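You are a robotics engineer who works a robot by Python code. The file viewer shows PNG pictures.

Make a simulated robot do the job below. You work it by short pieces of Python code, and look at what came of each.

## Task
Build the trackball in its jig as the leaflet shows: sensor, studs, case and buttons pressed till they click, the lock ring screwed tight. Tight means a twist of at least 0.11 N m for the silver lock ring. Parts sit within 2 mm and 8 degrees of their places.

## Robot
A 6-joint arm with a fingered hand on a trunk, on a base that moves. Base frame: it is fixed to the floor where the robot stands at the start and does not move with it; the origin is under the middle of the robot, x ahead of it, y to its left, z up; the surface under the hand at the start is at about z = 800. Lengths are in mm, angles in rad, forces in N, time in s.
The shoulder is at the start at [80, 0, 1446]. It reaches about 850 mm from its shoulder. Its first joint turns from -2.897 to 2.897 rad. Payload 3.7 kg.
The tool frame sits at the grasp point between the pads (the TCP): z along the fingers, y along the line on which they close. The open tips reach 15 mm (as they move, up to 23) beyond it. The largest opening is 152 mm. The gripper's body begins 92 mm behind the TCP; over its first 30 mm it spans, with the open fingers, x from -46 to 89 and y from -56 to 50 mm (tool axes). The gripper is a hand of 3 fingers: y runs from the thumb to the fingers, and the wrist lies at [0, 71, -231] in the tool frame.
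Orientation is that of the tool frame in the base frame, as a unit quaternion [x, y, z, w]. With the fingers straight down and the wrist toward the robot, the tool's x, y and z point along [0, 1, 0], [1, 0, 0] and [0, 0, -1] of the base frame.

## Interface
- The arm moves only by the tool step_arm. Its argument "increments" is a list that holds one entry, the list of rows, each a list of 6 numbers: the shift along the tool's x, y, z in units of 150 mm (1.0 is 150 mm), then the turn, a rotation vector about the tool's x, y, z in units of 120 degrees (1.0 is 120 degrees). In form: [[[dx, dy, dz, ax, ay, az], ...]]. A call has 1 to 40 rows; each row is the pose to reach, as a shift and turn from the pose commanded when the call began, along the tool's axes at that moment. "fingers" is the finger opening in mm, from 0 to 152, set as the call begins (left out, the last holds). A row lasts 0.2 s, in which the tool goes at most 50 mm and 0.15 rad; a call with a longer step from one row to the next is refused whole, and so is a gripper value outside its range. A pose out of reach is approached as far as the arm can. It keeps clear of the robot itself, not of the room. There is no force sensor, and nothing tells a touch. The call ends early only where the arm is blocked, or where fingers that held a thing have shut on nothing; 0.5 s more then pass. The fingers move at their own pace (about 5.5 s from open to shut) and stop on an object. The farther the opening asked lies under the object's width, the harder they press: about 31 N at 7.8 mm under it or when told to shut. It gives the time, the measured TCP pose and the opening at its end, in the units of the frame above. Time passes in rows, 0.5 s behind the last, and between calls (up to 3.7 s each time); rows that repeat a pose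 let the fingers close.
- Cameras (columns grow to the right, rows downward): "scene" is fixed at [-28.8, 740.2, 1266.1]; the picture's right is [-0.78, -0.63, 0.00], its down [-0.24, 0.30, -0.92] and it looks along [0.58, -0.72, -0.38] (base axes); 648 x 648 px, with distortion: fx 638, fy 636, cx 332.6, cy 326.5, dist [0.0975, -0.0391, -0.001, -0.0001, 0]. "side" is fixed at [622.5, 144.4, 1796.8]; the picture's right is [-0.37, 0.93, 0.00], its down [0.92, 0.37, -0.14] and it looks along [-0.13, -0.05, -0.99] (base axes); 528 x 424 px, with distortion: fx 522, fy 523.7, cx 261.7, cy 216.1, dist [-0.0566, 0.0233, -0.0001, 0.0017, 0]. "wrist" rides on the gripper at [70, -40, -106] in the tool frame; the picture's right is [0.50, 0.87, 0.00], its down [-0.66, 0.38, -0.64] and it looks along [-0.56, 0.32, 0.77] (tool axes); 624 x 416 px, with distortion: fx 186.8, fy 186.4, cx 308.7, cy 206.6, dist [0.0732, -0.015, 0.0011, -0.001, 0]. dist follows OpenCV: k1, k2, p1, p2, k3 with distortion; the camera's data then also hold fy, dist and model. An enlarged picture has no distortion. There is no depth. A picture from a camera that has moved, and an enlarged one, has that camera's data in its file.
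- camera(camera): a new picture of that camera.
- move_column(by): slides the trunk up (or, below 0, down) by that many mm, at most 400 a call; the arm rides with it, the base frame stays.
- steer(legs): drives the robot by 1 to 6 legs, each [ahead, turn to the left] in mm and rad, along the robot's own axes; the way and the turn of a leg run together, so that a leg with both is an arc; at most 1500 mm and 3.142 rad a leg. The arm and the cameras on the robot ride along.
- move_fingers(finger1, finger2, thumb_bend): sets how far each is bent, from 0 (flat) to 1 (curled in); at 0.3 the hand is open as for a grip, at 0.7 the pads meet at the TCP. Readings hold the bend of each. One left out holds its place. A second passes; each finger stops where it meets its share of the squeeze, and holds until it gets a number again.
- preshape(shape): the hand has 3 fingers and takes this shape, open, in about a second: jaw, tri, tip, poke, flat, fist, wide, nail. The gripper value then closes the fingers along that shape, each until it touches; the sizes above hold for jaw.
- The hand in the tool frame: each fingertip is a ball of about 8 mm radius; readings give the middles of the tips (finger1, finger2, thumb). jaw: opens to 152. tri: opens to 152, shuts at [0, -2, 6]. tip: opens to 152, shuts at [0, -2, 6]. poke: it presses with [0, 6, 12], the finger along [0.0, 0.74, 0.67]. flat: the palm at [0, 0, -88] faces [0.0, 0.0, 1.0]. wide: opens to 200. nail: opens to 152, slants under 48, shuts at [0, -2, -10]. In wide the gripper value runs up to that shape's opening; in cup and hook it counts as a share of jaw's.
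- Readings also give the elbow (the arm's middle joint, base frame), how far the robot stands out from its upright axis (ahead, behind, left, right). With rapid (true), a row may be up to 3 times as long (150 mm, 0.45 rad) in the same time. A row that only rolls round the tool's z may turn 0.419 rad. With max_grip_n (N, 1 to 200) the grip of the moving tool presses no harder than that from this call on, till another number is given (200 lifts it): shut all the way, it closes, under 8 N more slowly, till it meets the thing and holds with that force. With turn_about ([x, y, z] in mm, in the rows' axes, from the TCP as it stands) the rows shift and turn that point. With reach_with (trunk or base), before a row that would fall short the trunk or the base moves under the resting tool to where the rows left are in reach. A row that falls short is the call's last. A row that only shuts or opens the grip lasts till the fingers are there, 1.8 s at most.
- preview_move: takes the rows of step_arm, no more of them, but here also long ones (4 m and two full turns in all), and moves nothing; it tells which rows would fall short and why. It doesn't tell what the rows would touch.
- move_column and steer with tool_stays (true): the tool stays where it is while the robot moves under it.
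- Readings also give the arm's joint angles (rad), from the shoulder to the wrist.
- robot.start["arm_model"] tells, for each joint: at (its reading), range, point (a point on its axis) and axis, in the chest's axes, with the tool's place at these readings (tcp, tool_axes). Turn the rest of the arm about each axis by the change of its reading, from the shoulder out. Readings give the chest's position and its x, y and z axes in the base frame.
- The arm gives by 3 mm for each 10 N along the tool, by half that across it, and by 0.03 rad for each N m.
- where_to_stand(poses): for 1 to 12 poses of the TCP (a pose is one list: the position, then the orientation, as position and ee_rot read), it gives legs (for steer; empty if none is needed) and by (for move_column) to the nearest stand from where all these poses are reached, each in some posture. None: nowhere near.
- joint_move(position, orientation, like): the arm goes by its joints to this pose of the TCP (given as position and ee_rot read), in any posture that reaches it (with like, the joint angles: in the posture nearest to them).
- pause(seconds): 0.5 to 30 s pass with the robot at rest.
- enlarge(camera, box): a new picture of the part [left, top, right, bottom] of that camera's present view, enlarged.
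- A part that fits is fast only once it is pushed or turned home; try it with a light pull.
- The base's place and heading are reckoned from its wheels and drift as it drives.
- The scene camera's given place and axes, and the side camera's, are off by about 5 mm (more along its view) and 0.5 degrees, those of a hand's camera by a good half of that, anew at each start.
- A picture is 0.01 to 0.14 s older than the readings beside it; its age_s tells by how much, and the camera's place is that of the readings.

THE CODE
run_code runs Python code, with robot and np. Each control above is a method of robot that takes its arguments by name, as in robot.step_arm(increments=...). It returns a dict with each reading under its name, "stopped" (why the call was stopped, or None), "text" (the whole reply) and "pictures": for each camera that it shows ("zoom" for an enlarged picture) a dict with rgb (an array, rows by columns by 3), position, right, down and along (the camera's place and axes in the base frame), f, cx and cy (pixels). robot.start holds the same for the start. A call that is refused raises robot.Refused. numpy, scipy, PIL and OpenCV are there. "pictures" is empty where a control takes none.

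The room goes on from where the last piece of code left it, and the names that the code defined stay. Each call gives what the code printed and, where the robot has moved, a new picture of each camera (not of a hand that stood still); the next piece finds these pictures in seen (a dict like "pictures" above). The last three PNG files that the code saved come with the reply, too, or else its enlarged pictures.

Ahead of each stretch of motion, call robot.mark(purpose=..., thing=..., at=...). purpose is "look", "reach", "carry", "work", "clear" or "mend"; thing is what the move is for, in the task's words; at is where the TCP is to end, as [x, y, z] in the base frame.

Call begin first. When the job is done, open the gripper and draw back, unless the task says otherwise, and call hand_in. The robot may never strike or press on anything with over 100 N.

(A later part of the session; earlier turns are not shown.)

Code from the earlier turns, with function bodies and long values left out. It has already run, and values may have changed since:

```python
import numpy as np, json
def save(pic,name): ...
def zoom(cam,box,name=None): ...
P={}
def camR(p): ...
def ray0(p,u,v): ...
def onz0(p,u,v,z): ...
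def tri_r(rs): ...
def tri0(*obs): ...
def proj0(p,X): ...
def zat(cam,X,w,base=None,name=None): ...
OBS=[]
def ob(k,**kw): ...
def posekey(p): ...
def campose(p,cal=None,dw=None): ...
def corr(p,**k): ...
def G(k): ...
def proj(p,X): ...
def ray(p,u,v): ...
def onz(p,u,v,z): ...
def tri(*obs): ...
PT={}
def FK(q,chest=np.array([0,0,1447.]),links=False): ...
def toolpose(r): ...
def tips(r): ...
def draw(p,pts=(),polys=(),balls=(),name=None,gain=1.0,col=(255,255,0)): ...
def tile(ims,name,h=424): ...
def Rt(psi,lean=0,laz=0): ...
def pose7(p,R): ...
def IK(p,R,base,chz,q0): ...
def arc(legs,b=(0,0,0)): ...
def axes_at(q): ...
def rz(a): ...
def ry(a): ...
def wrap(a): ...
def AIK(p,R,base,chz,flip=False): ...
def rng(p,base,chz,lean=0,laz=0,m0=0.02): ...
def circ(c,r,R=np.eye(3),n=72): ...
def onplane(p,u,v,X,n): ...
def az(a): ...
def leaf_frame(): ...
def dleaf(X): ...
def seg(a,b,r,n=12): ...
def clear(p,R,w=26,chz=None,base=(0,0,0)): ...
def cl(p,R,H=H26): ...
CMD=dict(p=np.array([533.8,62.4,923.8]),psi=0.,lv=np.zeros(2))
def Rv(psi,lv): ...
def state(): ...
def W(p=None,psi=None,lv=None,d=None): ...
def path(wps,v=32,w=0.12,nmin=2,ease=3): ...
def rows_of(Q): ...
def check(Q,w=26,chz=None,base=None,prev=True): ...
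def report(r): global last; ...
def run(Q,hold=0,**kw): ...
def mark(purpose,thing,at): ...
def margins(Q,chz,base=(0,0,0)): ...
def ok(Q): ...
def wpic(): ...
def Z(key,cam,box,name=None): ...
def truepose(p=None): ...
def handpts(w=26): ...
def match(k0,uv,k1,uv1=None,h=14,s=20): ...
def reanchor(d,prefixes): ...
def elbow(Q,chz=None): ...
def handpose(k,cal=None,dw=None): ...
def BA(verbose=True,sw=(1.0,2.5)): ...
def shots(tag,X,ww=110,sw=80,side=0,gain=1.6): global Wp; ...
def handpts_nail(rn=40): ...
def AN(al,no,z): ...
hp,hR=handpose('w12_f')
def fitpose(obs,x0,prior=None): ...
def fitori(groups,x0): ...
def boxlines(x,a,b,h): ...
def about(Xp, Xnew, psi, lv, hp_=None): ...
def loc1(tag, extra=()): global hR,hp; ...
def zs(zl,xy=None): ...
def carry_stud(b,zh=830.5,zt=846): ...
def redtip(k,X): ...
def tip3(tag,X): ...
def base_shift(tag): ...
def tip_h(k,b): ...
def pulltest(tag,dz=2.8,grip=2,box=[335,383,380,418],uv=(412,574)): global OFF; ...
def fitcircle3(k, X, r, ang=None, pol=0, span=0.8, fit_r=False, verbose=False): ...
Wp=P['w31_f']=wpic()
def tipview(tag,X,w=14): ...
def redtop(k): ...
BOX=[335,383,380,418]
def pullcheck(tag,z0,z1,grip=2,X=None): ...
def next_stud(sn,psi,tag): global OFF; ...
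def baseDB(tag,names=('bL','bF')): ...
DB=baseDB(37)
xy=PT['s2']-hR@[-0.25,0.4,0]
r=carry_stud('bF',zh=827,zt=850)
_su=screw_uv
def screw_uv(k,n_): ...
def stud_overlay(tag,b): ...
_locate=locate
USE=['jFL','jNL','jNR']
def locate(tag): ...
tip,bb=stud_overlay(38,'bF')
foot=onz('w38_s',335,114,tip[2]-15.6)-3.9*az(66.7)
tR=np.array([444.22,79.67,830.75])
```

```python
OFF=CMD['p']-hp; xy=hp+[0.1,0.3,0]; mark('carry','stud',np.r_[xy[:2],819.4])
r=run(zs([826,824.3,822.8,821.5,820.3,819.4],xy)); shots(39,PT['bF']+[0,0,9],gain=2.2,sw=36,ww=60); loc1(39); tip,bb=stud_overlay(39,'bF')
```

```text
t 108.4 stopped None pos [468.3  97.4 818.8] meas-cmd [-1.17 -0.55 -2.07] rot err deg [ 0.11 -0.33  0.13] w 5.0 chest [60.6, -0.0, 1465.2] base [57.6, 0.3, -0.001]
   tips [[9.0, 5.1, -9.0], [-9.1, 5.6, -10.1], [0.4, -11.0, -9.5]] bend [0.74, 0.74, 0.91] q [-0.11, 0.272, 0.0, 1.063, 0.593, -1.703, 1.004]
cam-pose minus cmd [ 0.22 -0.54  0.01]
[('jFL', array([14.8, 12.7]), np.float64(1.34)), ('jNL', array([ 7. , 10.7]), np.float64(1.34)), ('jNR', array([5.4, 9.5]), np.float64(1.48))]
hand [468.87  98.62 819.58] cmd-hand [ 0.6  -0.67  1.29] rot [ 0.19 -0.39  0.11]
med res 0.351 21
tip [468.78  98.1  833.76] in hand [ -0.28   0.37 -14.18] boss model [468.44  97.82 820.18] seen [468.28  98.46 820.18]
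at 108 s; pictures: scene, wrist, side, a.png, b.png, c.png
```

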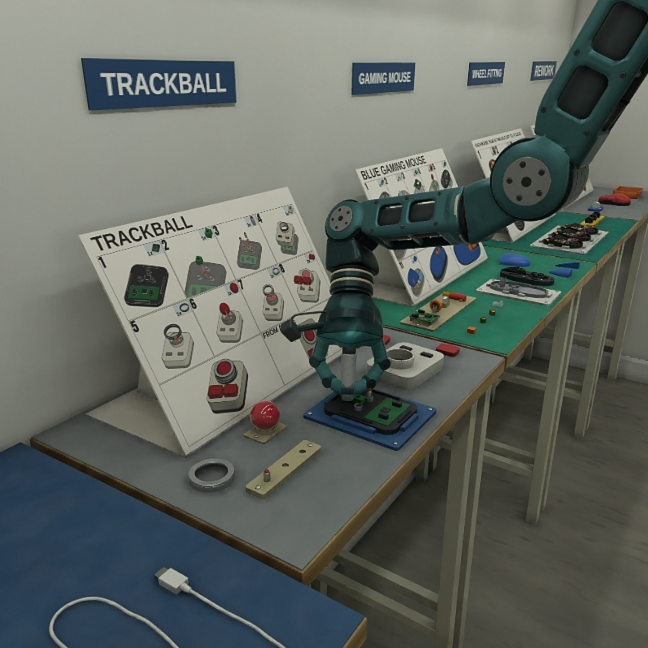

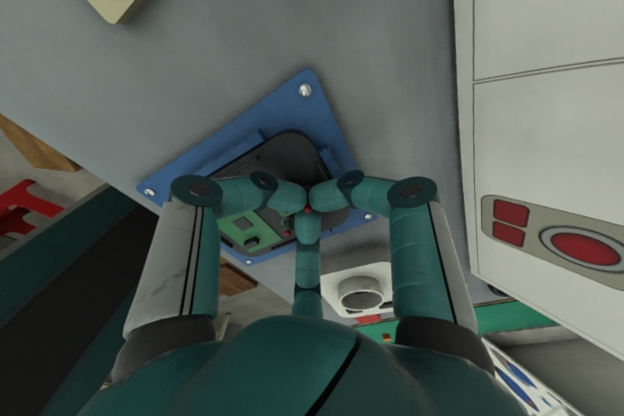

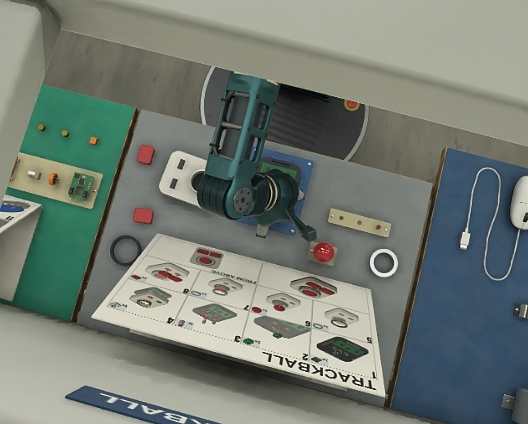

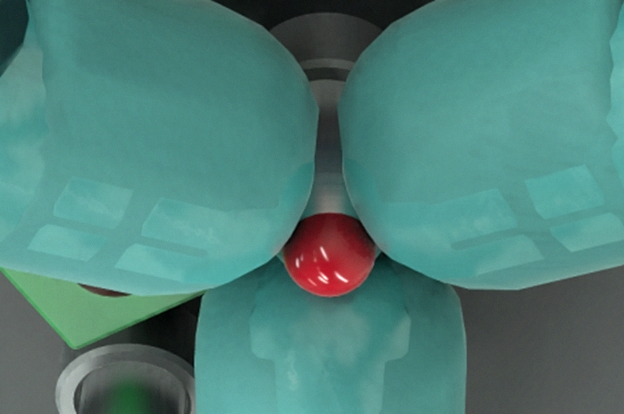

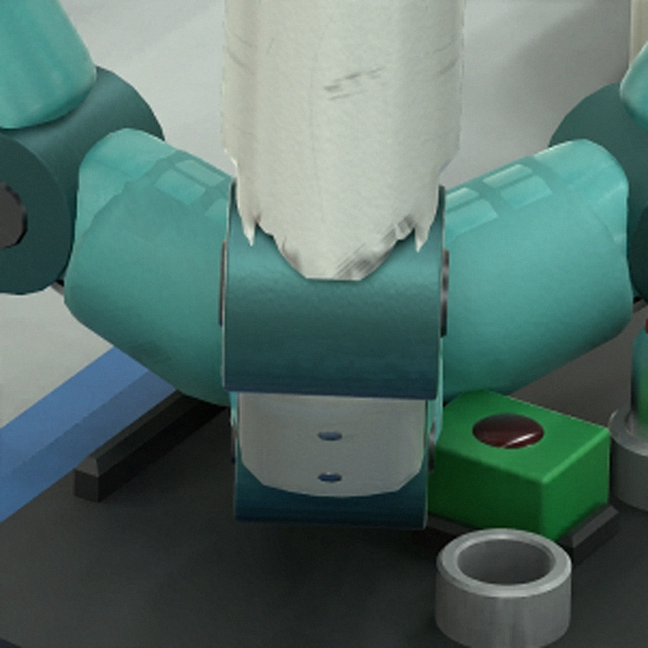

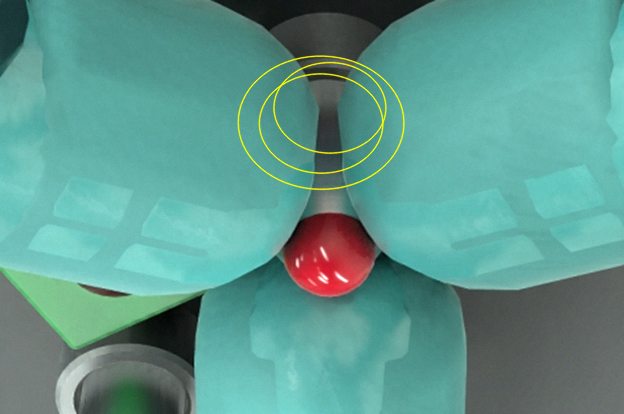

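```python
def press_stud(tag,b,regrip=True):
    global OFF
    OFF=CMD['p']-hp; xy=PT[b]+DB-hR@[-0.3,0.4,0]; mark('work','stud',np.r_[xy[:2],817])
    if regrip: run(zs([819.8],xy),fingers=13,max_grip_n=20)
    run(zs([819.8,819.8,819.3,818,816.5,815,813.5,812,810.8,810],xy),fingers=0,max_grip_n=25)
    P[f'w{tag}_f']=wpic(); loc1(tag)
    pullcheck(tag,817,819.9)
press_stud(40,'bF')
```

```text
t 109.5 stopped None pos [468.2  97.3 818.8] meas-cmd [-0.84 -0.36 -2.29] rot err deg [ 0.11 -0.33  0.13] w 11.6 chest [60.5, -0.0, 1465.2] base [57.6, 0.3, -0.001]
   tips [[12.3, 7.1, -9.0], [-12.2, 7.1, -9.3], [0.3, -15.4, -10.2]] bend [0.72, 0.72, 0.59] q [-0.11, 0.272, 0.0, 1.063, 0.593, -1.703, 1.004]
t 112.5 stopped None pos [469.8  98.1 816.7] meas-cmd [0.76 0.44 5.41] rot err deg [ 0.18 -0.54  0.13] w 5.1 chest [56.1, -0.3, 1463.7] base [57.6, 0.3, -0.001]
   tips [[9.4, 4.8, -10.3], [-7.8, 5.7, -10.5], [-0.3, -10.6, -11.3]] bend [0.75, 0.75, 0.92] q [-0.108, 0.284, 0.0, 1.028, 0.593, -1.688, 0.99]
[('jFL', array([ 5.6, 12.5]), np.float64(1.33)), ('jNL', array([5.9, 9.5]), np.float64(1.33)), ('jNR', array([3.6, 7. ]), np.float64(1.47))]
hand [469.14  98.74 817.25] cmd-hand [-0.1  -1.09 -5.95] rot [ 0.27 -0.5   0.18]
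t 113.5 stopped None pos [469.5  98.  817.7] meas-cmd [ 0.46  0.34 -0.59] rot err deg [ 0.04 -0.47  0.13] w 5.5 chest [60.2, 0.9, 1465.0] base [57.6, 0.3, -0.001]
   tips [[9.4, 4.8, -10.3], [-9.1, 4.4, -10.8], [-0.3, -10.6, -11.3]] bend [0.74, 0.74, 0.92] q [-0.108, 0.274, 0.0, 1.052, 0.592, -1.698, 0.997]
[('jFL', array([16.5,  0.2]), np.float64(1.33)), ('jNL', array([16.4, -1.5]), np.float64(1.33)), ('jNR', array([ 9.4, -1.4]), np.float64(1.47))]
hand [469.16  98.37 817.83] cmd-hand [-0.12 -0.72  0.47] rot [ 0.16 -0.44  0.16]
t 114.5 stopped None pos [468.7  97.7 819.2] meas-cmd [-0.34  0.04 -1.99] rot err deg [ 0.14 -0.44  0.28] w 5.4 chest [60.3, 0.8, 1465.1] base [57.6, 0.3, -0.001]
   tips [[9.8, 6.8, -10.6], [-9.4, 4.9, -10.3], [0.0, -10.6, -10.3]] bend [0.74, 0.74, 0.61] q [-0.108, 0.269, 0.0, 1.068, 0.593, -1.707, 1.004]
[('jFL', array([14. , -0.3]), np.float64(1.32)), ('jNL', array([13.1, -4. ]), np.float64(1.33)), ('jNR', array([ 6.4, -3.9]), np.float64(1.48))]
hand [467.98  97.89 819.47] cmd-hand [ 1.06 -0.23  1.73] rot [ 0.17 -0.22  0.06]
base moved px [array([6.57, 1.36]), array([6.55, 0.96])]
at 114 s; pictures: scene, wrist, side, a.png, b.png
```

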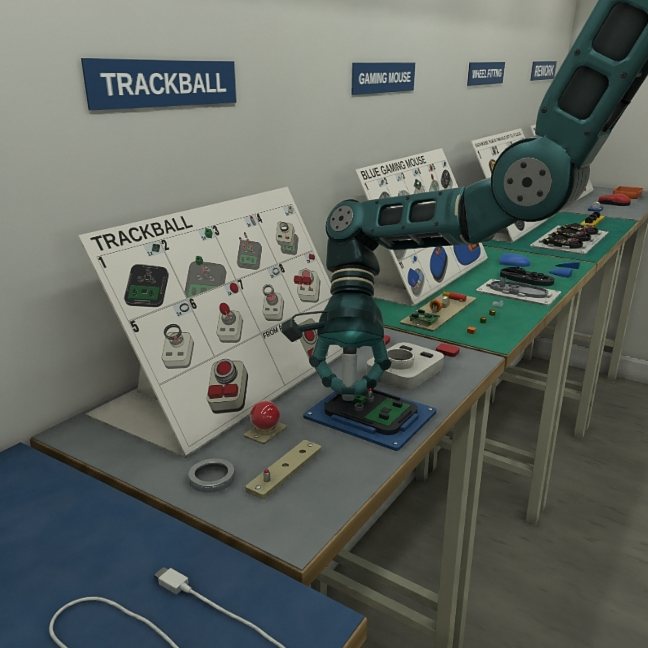

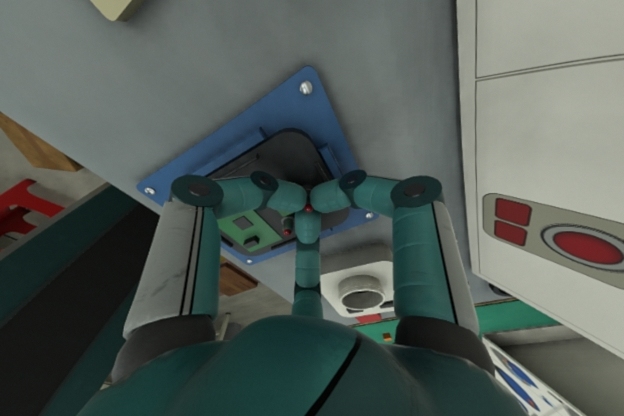

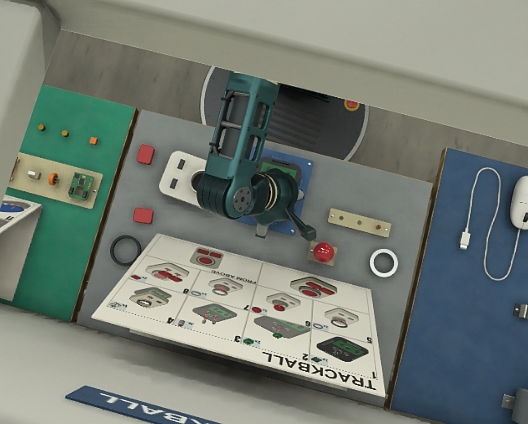

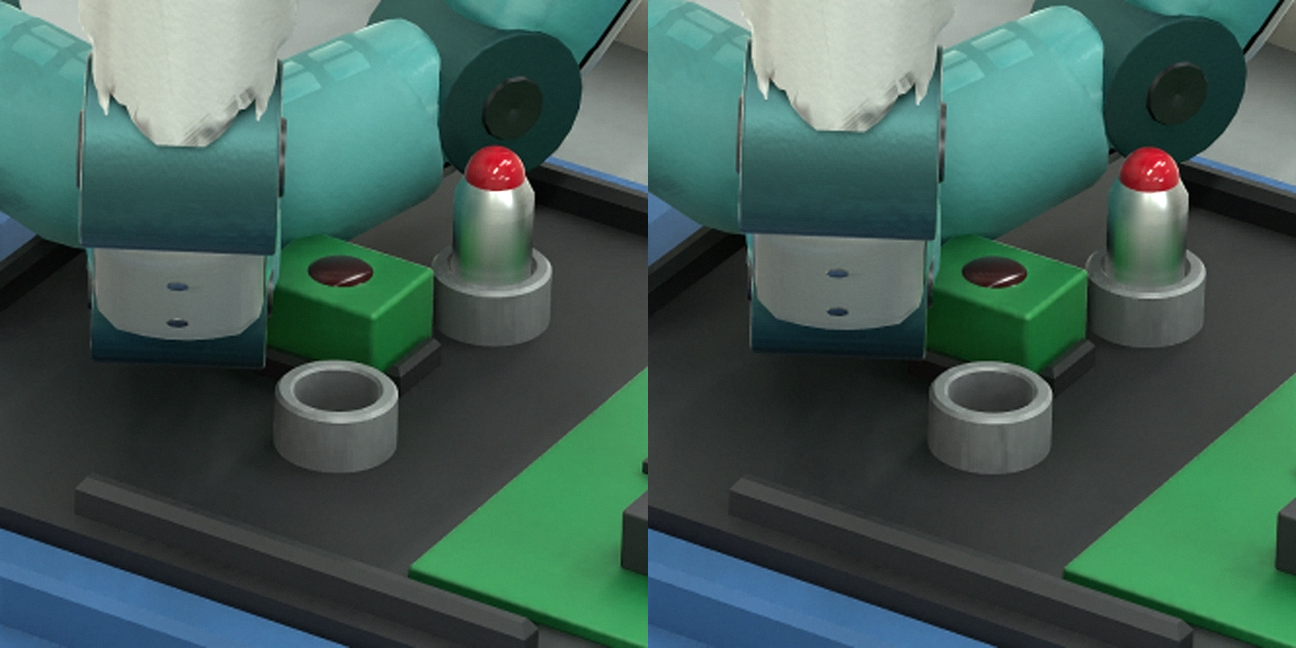

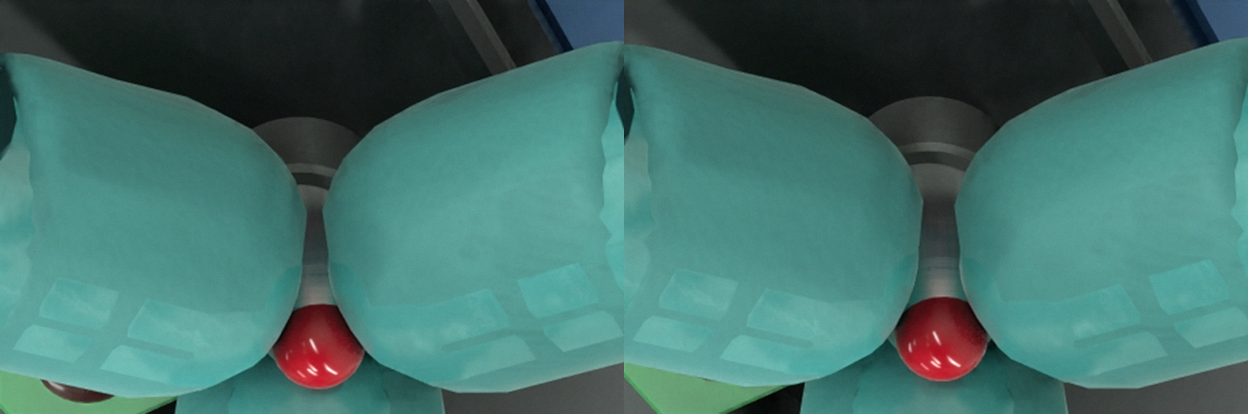

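```python
OFF=CMD['p']-hp; mark('mend','stud',np.r_[hp[:2],819])
r=run(zs([821,823,825,826,825.5,824,822.5,821.2,820])); P['w41_f']=wpic(); loc1(41); Z('w41_s','wrist',[278,175,338,215]); draw('w41_s',name='a.png',gain=2.2);
```

```text
t 116.3 stopped None pos [467.7  97.2 819.6] meas-cmd [-1.34 -0.46 -2.13] rot err deg [ 0.14 -0.44  0.28] w 5.4 chest [60.2, 0.8, 1465.1] base [57.6, 0.3, -0.001]
   tips [[9.8, 6.8, -10.6], [-9.4, 4.9, -10.3], [0.0, -10.6, -10.3]] bend [0.74, 0.74, 0.61] q [-0.108, 0.267, 0.0, 1.075, 0.593, -1.71, 1.007]
[('jFL', array([4.1, 5. ]), np.float64(1.32)), ('jNL', array([7.8, 2.1]), np.float64(1.33)), ('jNR', array([3.4, 0.9]), np.float64(1.46))]
hand [467.67  98.05 820.7 ] cmd-hand [ 1.36 -0.4   1.03] rot [ 0.11 -0.33  0.14]
at 116 s; pictures: scene, wrist, side, a.png
```

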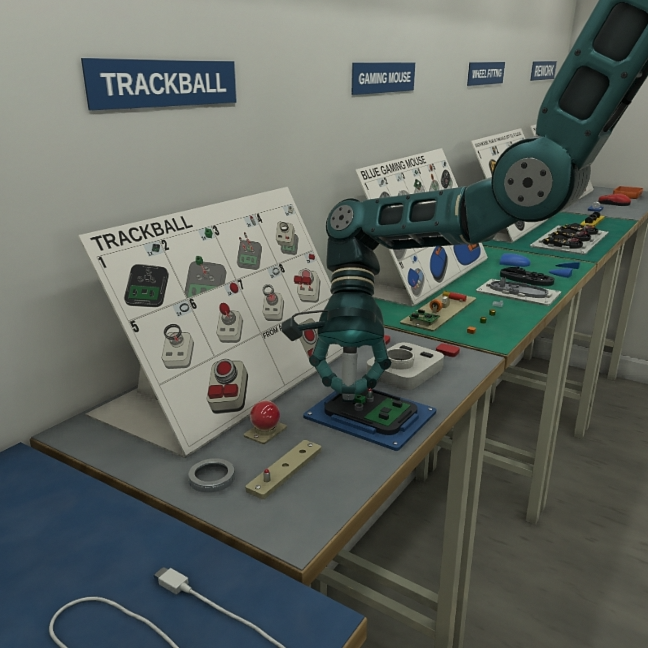

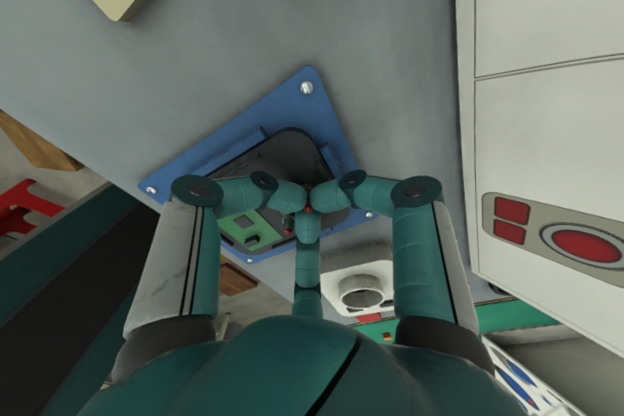

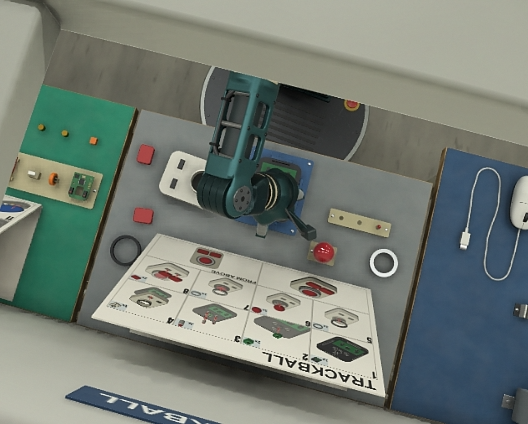

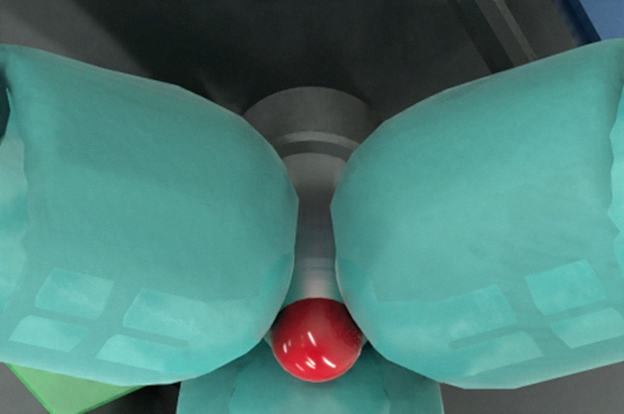

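```python
OFF=CMD['p']-hp; r=run(zs([820.7]),fingers=13,max_grip_n=20)
shots(42,PT['bF']+[0,0,9],gain=2.2,sw=36,ww=60); loc1(42)
DBs,sc=base_shift(42); print(DBs,PT['bF']+DBs,onz('w42_s',*redtip('w42_s',np.r_[hp[:2],832]),832.1))
```

```text
t 117.3 stopped None pos [467.3  96.9 819.4] meas-cmd [-1.74 -0.76 -2.33] rot err deg [ 0.14 -0.44  0.02] w 11.9 chest [60.3, 0.7, 1465.1] base [57.6, 0.3, -0.001]
   tips [[13.7, 7.1, -9.6], [-11.4, 7.2, -9.2], [-0.2, -14.9, -10.1]] bend [0.72, 0.72, 0.59] q [-0.108, 0.269, 0.0, 1.07, 0.593, -1.707, 1.004]
cam-pose minus cmd [-1.62 -0.17 -2.37]
[('jFL', array([-5.2,  9.6]), np.float64(1.3)), ('jNL', array([3. , 3.3]), np.float64(1.31)), ('jNR', array([-1.1,  0.9]), np.float64(1.48))]
hand [468.11  98.03 819.78] cmd-hand [ 0.92 -0.38  1.95] rot [ 0.13 -0.41  0.14]
[-0.22 -0.4   0.  ] [467.76  97.79 820.18] [467.72  97.86 832.1 ]
at 117 s; pictures: scene, wrist, side, a.png, b.png
```

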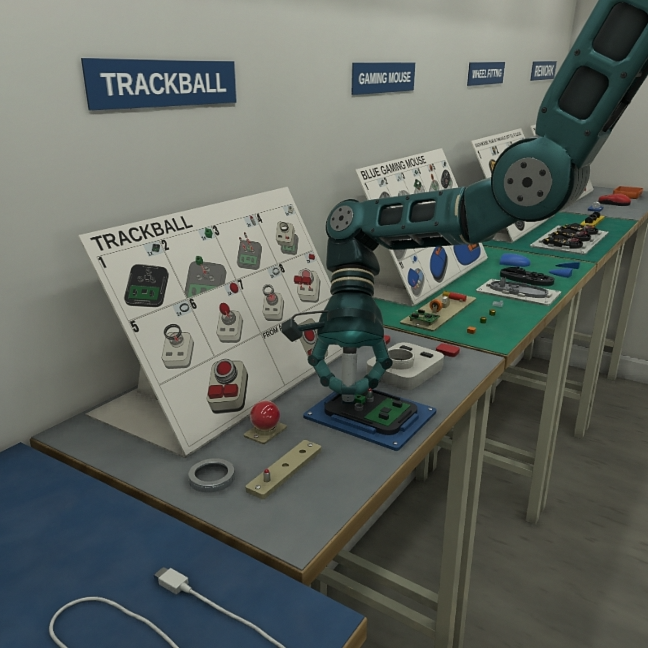

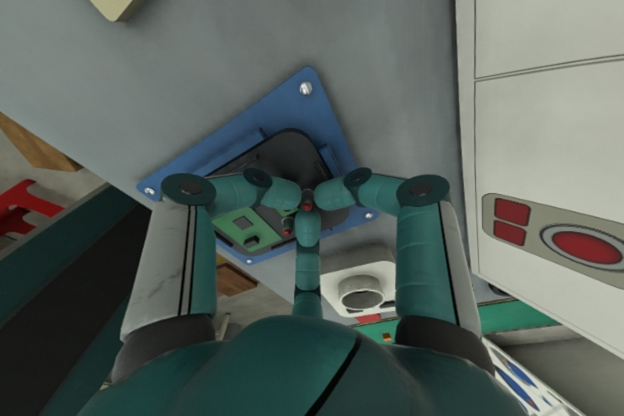

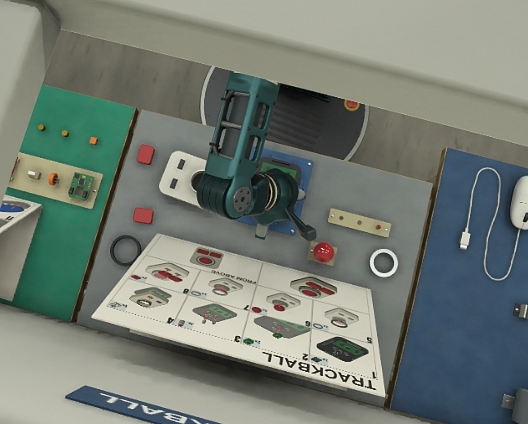

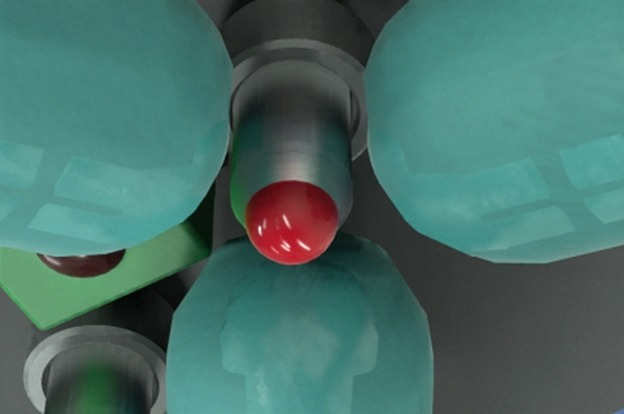

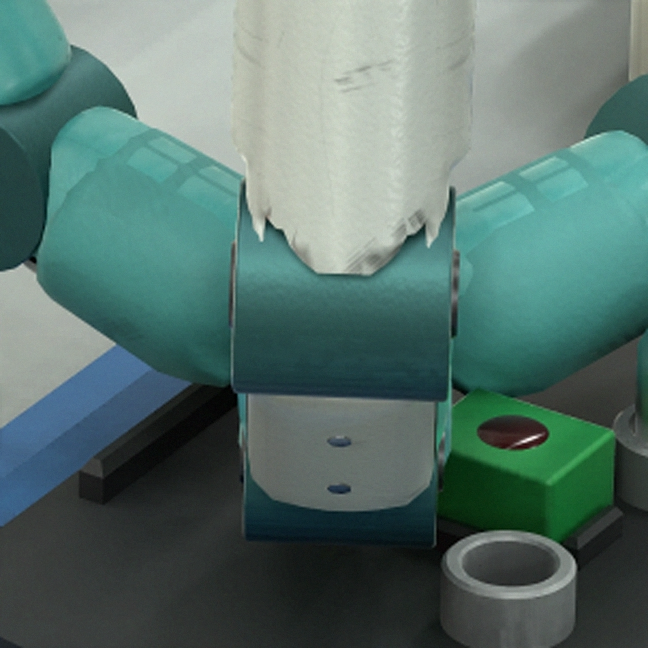

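```python
OFF=CMD['p']-hp; xy=hp+[-0.65,0.05,0]
r=run(zs([820.4,820.4,820.4,819.8,818.5,817,815.5,814.2,813.2],xy),fingers=0,max_grip_n=25)
def quick(tag):
    P[f'w{tag}_f']=wpic(); loc1(tag); Z(f'w{tag}_s','wrist',[278,175,338,215]); draw(f'w{tag}_s',name='a.png',gain=2.4)
    d,sc=base_shift(tag); draw(f'sc{tag}_b',name='b.png',gain=2); print('base',d); return d
d=quick(43); print(tip_h('w43_s',PT['bF']+d),PT['bF']+d)
```

```text
t 119.9 stopped None pos [467.8  97.5 816.5] meas-cmd [-0.59 -0.21  1.35] rot err deg [ 0.36 -0.36  0.02] w 3.9 chest [59.4, 0.4, 1464.5] base [57.6, 0.3, -0.001]
   tips [[8.7, 5.0, -11.6], [-7.9, 5.7, -10.3], [0.4, -8.9, -11.2]] bend [0.75, 0.75, 0.91] q [-0.108, 0.278, 0.0, 1.044, 0.593, -1.695, 0.995]
[('jFL', array([6.2, 1.7]), np.float64(1.32)), ('jNL', array([7.2, 0.7]), np.float64(1.33)), ('jNR', array([3.6, 0.5]), np.float64(1.5))]
hand [468.75  98.41 817.67] cmd-hand [-0.36 -0.71 -2.52] rot [ 0.23 -0.35  0.14]
base [ 0.25 -0.22  0.  ]
[469.26  97.53 830.75] [468.23  97.96 820.18]
at 120 s; pictures: scene, wrist, side, a.png, b.png
```

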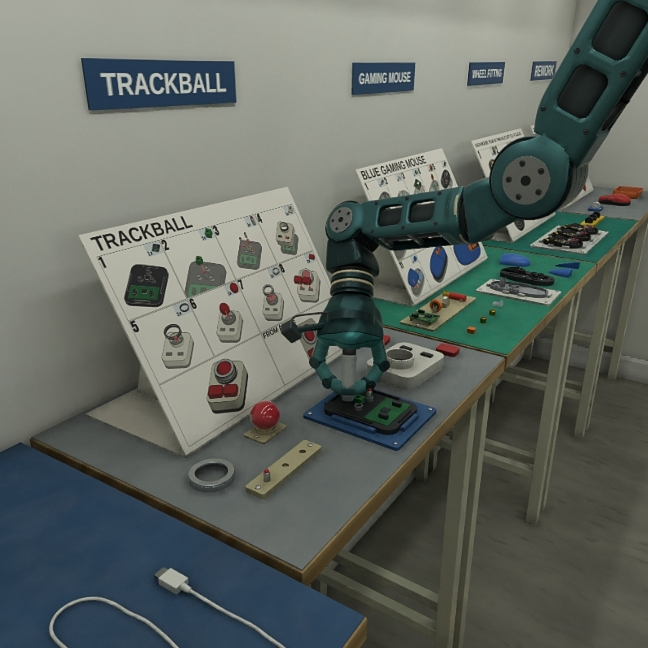

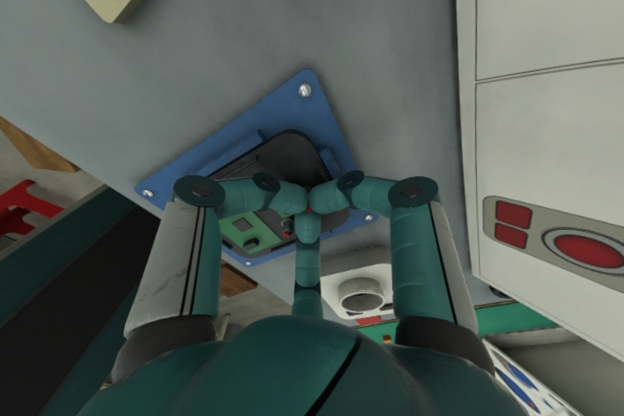

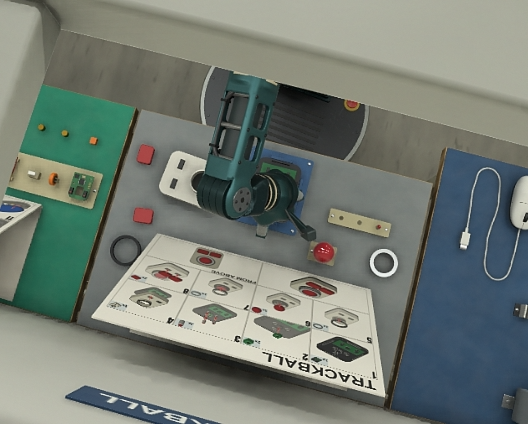

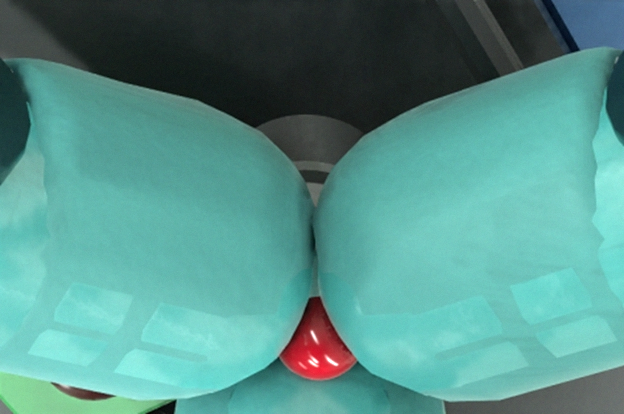

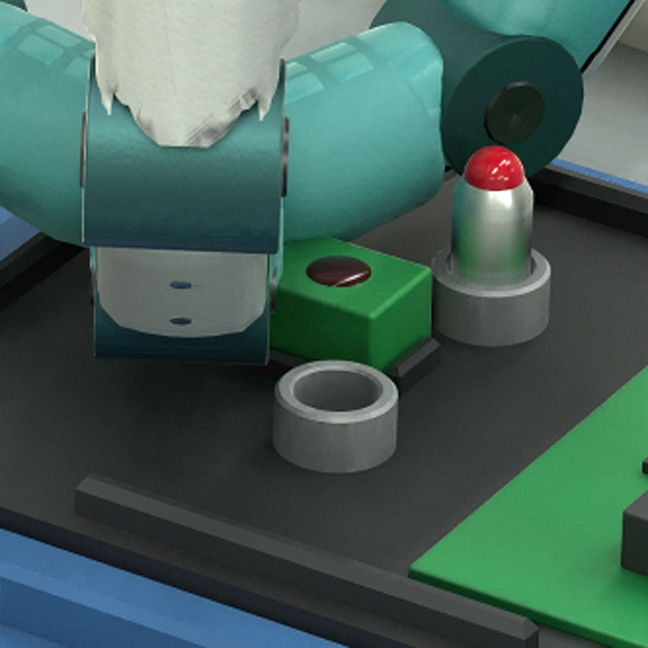

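```python
s0=state(); r=run(np.array([s0+np.r_[np.array([-1.5,0,-1.8])*t,0,0,0] for t in (0.35,0.7,1)])); d=quick(44); print(tip_h('w44_s',PT['bF']+d),PT['bF']+d)
```

```text
t 120.6 stopped None pos [467.8  97.5 816.3] meas-cmd [ 0.91 -0.21  2.95] rot err deg [ 0.36 -0.36  0.02] w 4.1 chest [59.2, 0.1, 1464.5] base [57.6, 0.3, -0.001]
   tips [[8.7, 5.0, -11.6], [-7.9, 5.7, -10.3], [0.4, -8.9, -11.2]] bend [0.75, 0.75, 0.92] q [-0.108, 0.278, 0.0, 1.044, 0.593, -1.693, 0.993]
[('jFL', array([5.8, 2.8]), np.float64(1.32)), ('jNL', array([7. , 1.3]), np.float64(1.33)), ('jNR', array([3.4, 0.9]), np.float64(1.47))]
hand [468.68  98.43 817.47] cmd-hand [-1.79 -0.73 -4.13] rot [ 0.27 -0.4   0.12]
base [ 0.17 -0.22  0.  ]
[469.2   97.52 830.69] [468.15  97.96 820.18]
at 121 s; pictures: scene, wrist, side, a.png, b.png
```

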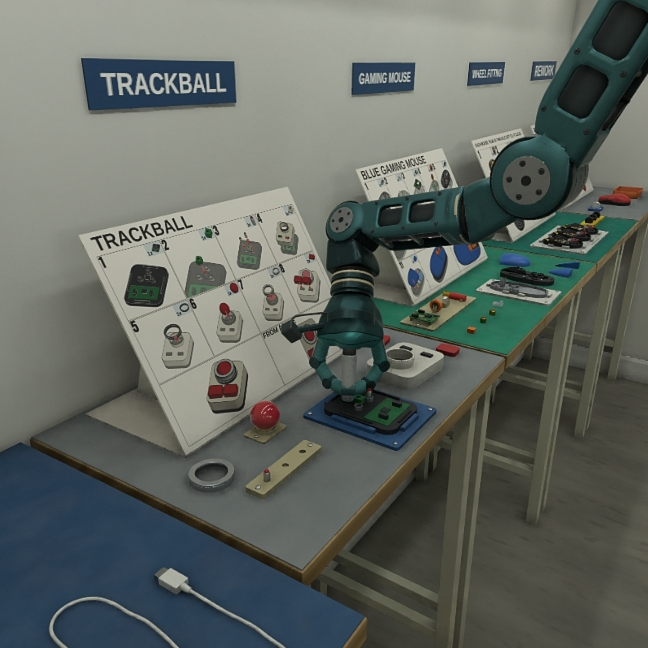

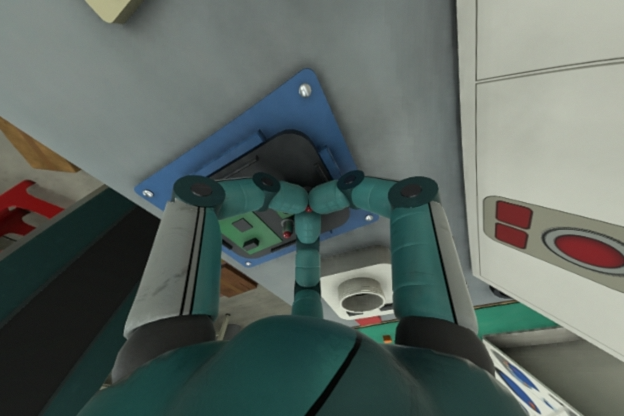

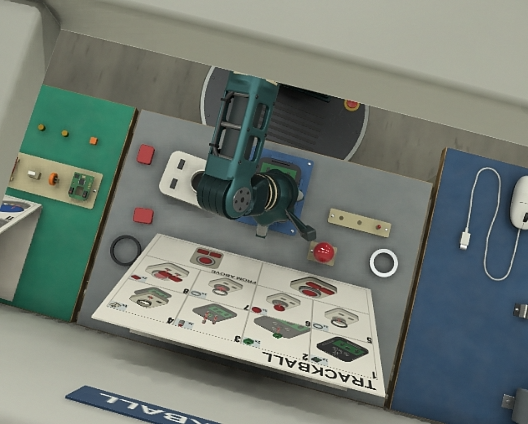

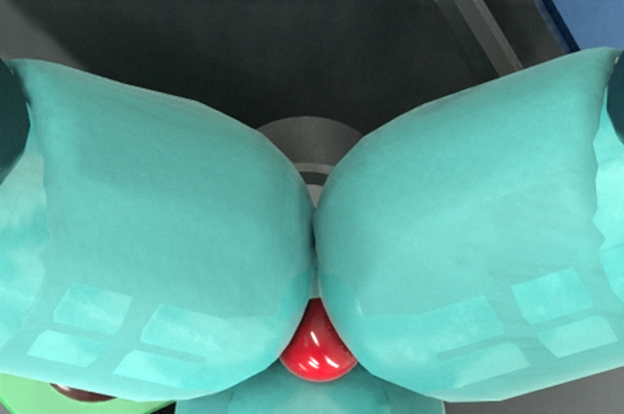

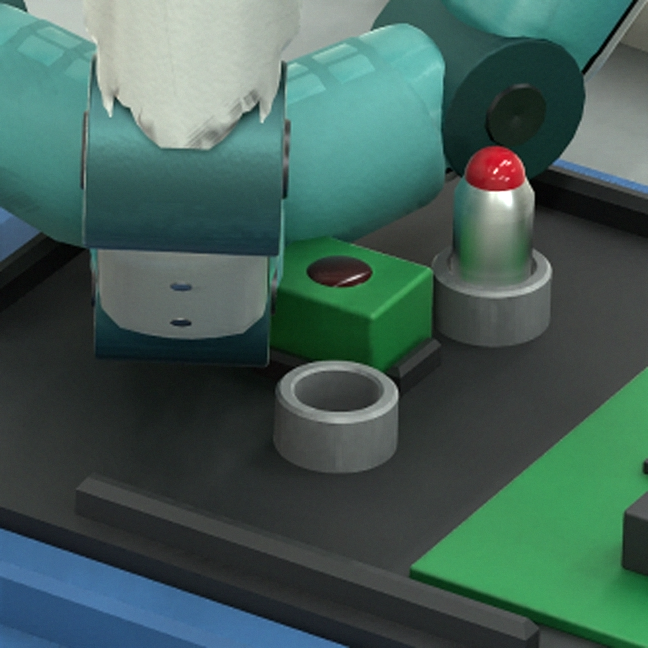

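```python
def pullcheck(tag,z0,z1,grip=2,xy=None):
    s0=state(); e=zs([z0],xy)[0]
    run(np.array([s0+(e-s0)*t for t in (0.4,0.75,1)]),fingers=0,max_grip_n=grip); Z(f'sc{tag}_p0','scene',BOX); P[f'w{tag}a_f']=wpic(); loc1(f'{tag}a'); Z(f'w{tag}a_s','wrist',[278,175,338,215])
    run(zs(np.linspace(z0,z1,4)[1:])); Z(f'sc{tag}_p1','scene',BOX); P[f'w{tag}b_f']=wpic(); loc1(f'{tag}b'); Z(f'w{tag}b_s','wrist',[278,175,338,215])
    print('base moved px',[match(f'sc{tag}_p0',uv,f'sc{tag}_p1',h=28,s=30)[0]-uv for uv in ((412,574),(90,500))])
    tile([draw(f'sc{tag}_p0',gain=2),draw(f'sc{tag}_p1',gain=2)],'a.png',648); tile([draw(f'w{tag}a_s',gain=2),draw(f'w{tag}b_s',gain=2)],'b.png',414)
pullcheck(45,816.8,819.9,xy=[467.8,98.1])
```

```text
t 121.7 stopped None pos [468.1  97.4 816.8] meas-cmd [-0.62 -0.32 -1.95] rot err deg [ 0.14 -0.44  0.02] w 5.2 chest [58.2, -0.4, 1463.6] base [57.6, 0.3, -0.001]
   tips [[9.2, 4.6, -9.8], [-9.4, 4.8, -9.7], [0.3, -10.4, -10.2]] bend [0.74, 0.74, 0.91] q [-0.108, 0.274, 0.0, 1.052, 0.592, -1.696, 0.998]
[('jFL', array([6.5, 1.5]), np.float64(1.32)), ('jNL', array([7.5, 0.6]), np.float64(1.33)), ('jNR', array([3.8, 0.4]), np.float64(1.49))]
hand [468.98  98.34 817.8 ] cmd-hand [-0.26 -0.62  0.95] rot [ 0.14 -0.39  0.13]
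t 122.6 stopped None pos [468.1  97.  818. ] meas-cmd [-0.62 -0.72 -3.85] rot err deg [-0.   -0.36  0.13] w 4.9 chest [59.2, 0.5, 1463.1] base [57.6, 0.3, -0.001]
   tips [[9.9, 6.4, -10.0], [-9.4, 4.8, -9.7], [-0.5, -9.4, -10.1]] bend [0.74, 0.74, 0.61] q [-0.108, 0.269, 0.0, 1.068, 0.593, -1.705, 1.005]
[('jFL', array([12.3, 20.9]), np.float64(1.3)), ('jNL', array([14.3,  9.9]), np.float64(1.31)), ('jNR', array([6.2, 6.2]), np.float64(1.46))]
hand [467.95  98.18 819.24] cmd-hand [ 0.78 -0.46  2.61] rot [ 0.11 -0.3   0.06]
base moved px [array([6.53, 1.7 ]), array([5.6 , 1.29])]
at 123 s; pictures: scene, wrist, side, a.png, b.png
```

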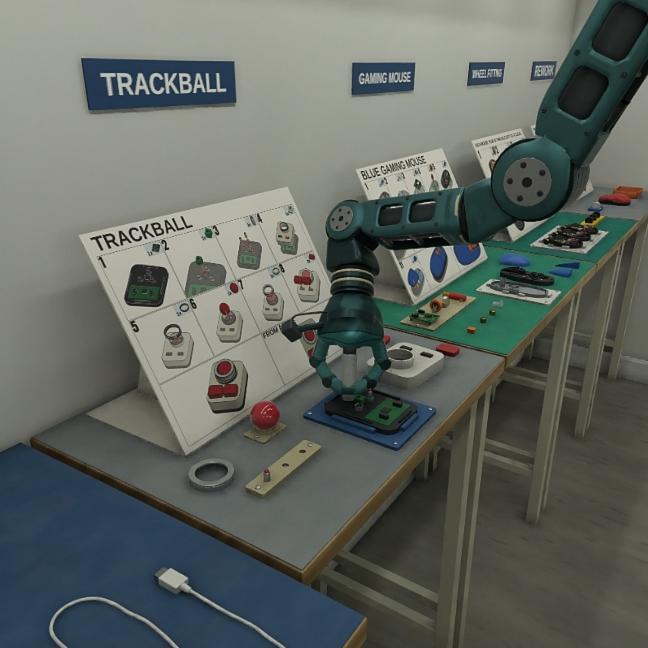

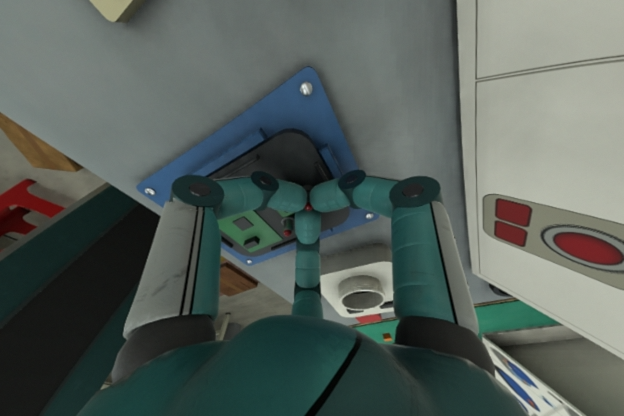

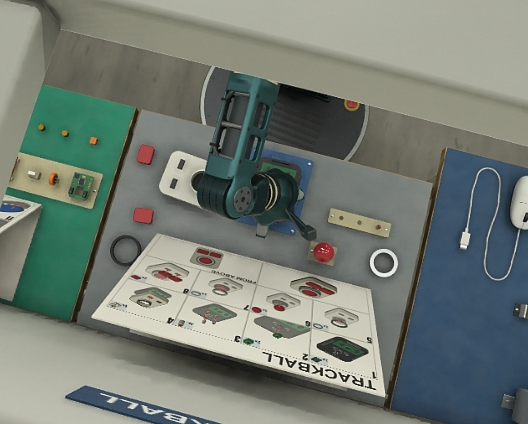

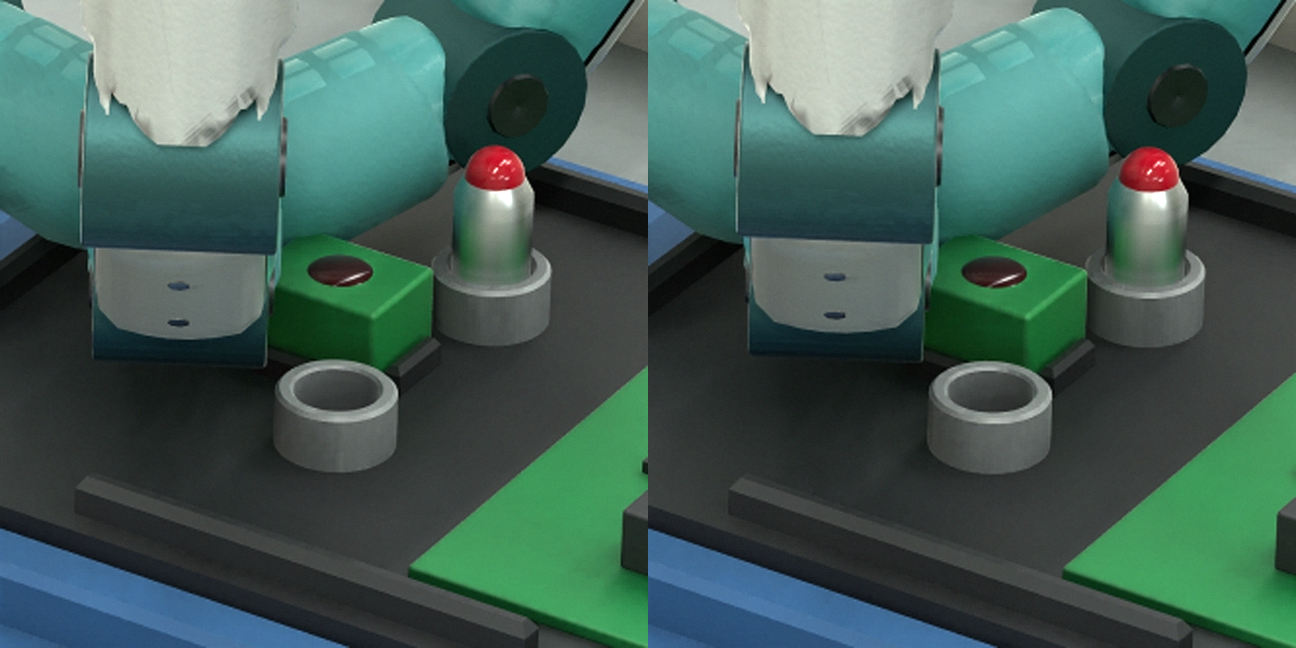

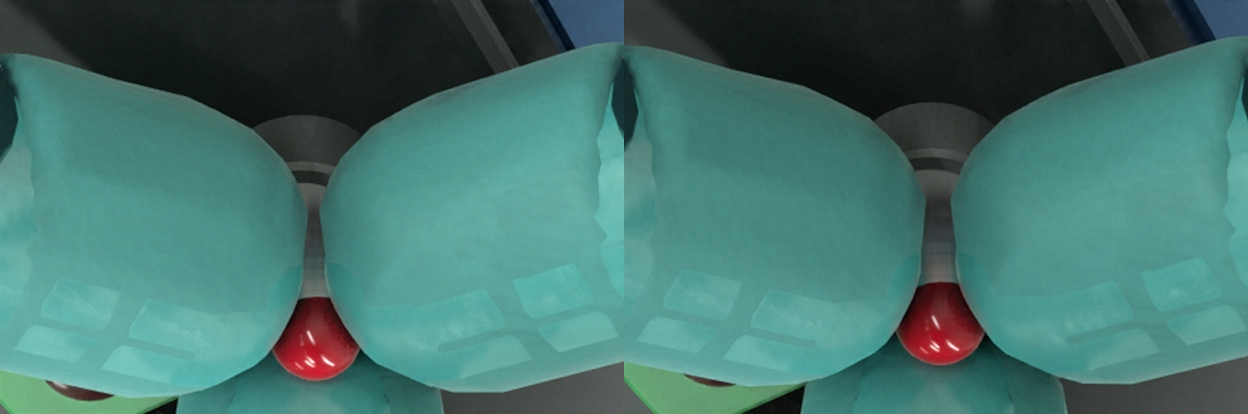

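```python
def pullmore(tag,prev,dz,grip):
    s0=state(); run(np.array([s0+[0,0,dz*t,0,0,0] for t in (0,0.35,0.7,1)]),fingers=0,max_grip_n=grip)
    Z(f'sc{tag}_p1','scene',BOX); P[f'w{tag}b_f']=wpic(); loc1(f'{tag}b'); Z(f'w{tag}b_s','wrist',[278,175,338,215])
    print('base moved px',[match(f'sc{prev}_p1',uv,f'sc{tag}_p1',h=28,s=30)[0]-uv for uv in ((412,574),(90,500))])
    tile([draw(f'sc{prev}_p1',gain=2),draw(f'sc{tag}_p1',gain=2)],'a.png',648); tile([draw(f'w{prev}b_s',gain=2),draw(f'w{tag}b_s',gain=2)],'b.png',414)
pullmore(46,45,1.8,3.5)
```

```text
t 123.7 stopped None pos [468.1  98.3 821. ] meas-cmd [-0.62  0.58 -2.65] rot err deg [ 0.14 -0.43  0.13] w 4.6 chest [59.1, 0.4, 1463.2] base [57.6, 0.3, -0.001]
   tips [[9.0, 5.0, -9.7], [-9.4, 4.8, -9.7], [-0.5, -9.4, -10.1]] bend [0.74, 0.74, 0.91] q [-0.108, 0.267, 0.0, 1.079, 0.593, -1.712, 1.009]
[('jFL', array([-1.3,  8.1]), np.float64(1.32)), ('jNL', array([1.4, 5. ]), np.float64(1.33)), ('jNR', array([-0.4,  3.6]), np.float64(1.47))]
hand [468.4   98.23 821.53] cmd-hand [ 0.32 -0.51  2.12] rot [ 0.09 -0.41  0.1 ]
base moved px [array([-9.69, -0.44]), array([-8.41, -1.99])]
at 124 s; pictures: scene, wrist, side, a.png, b.png
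```

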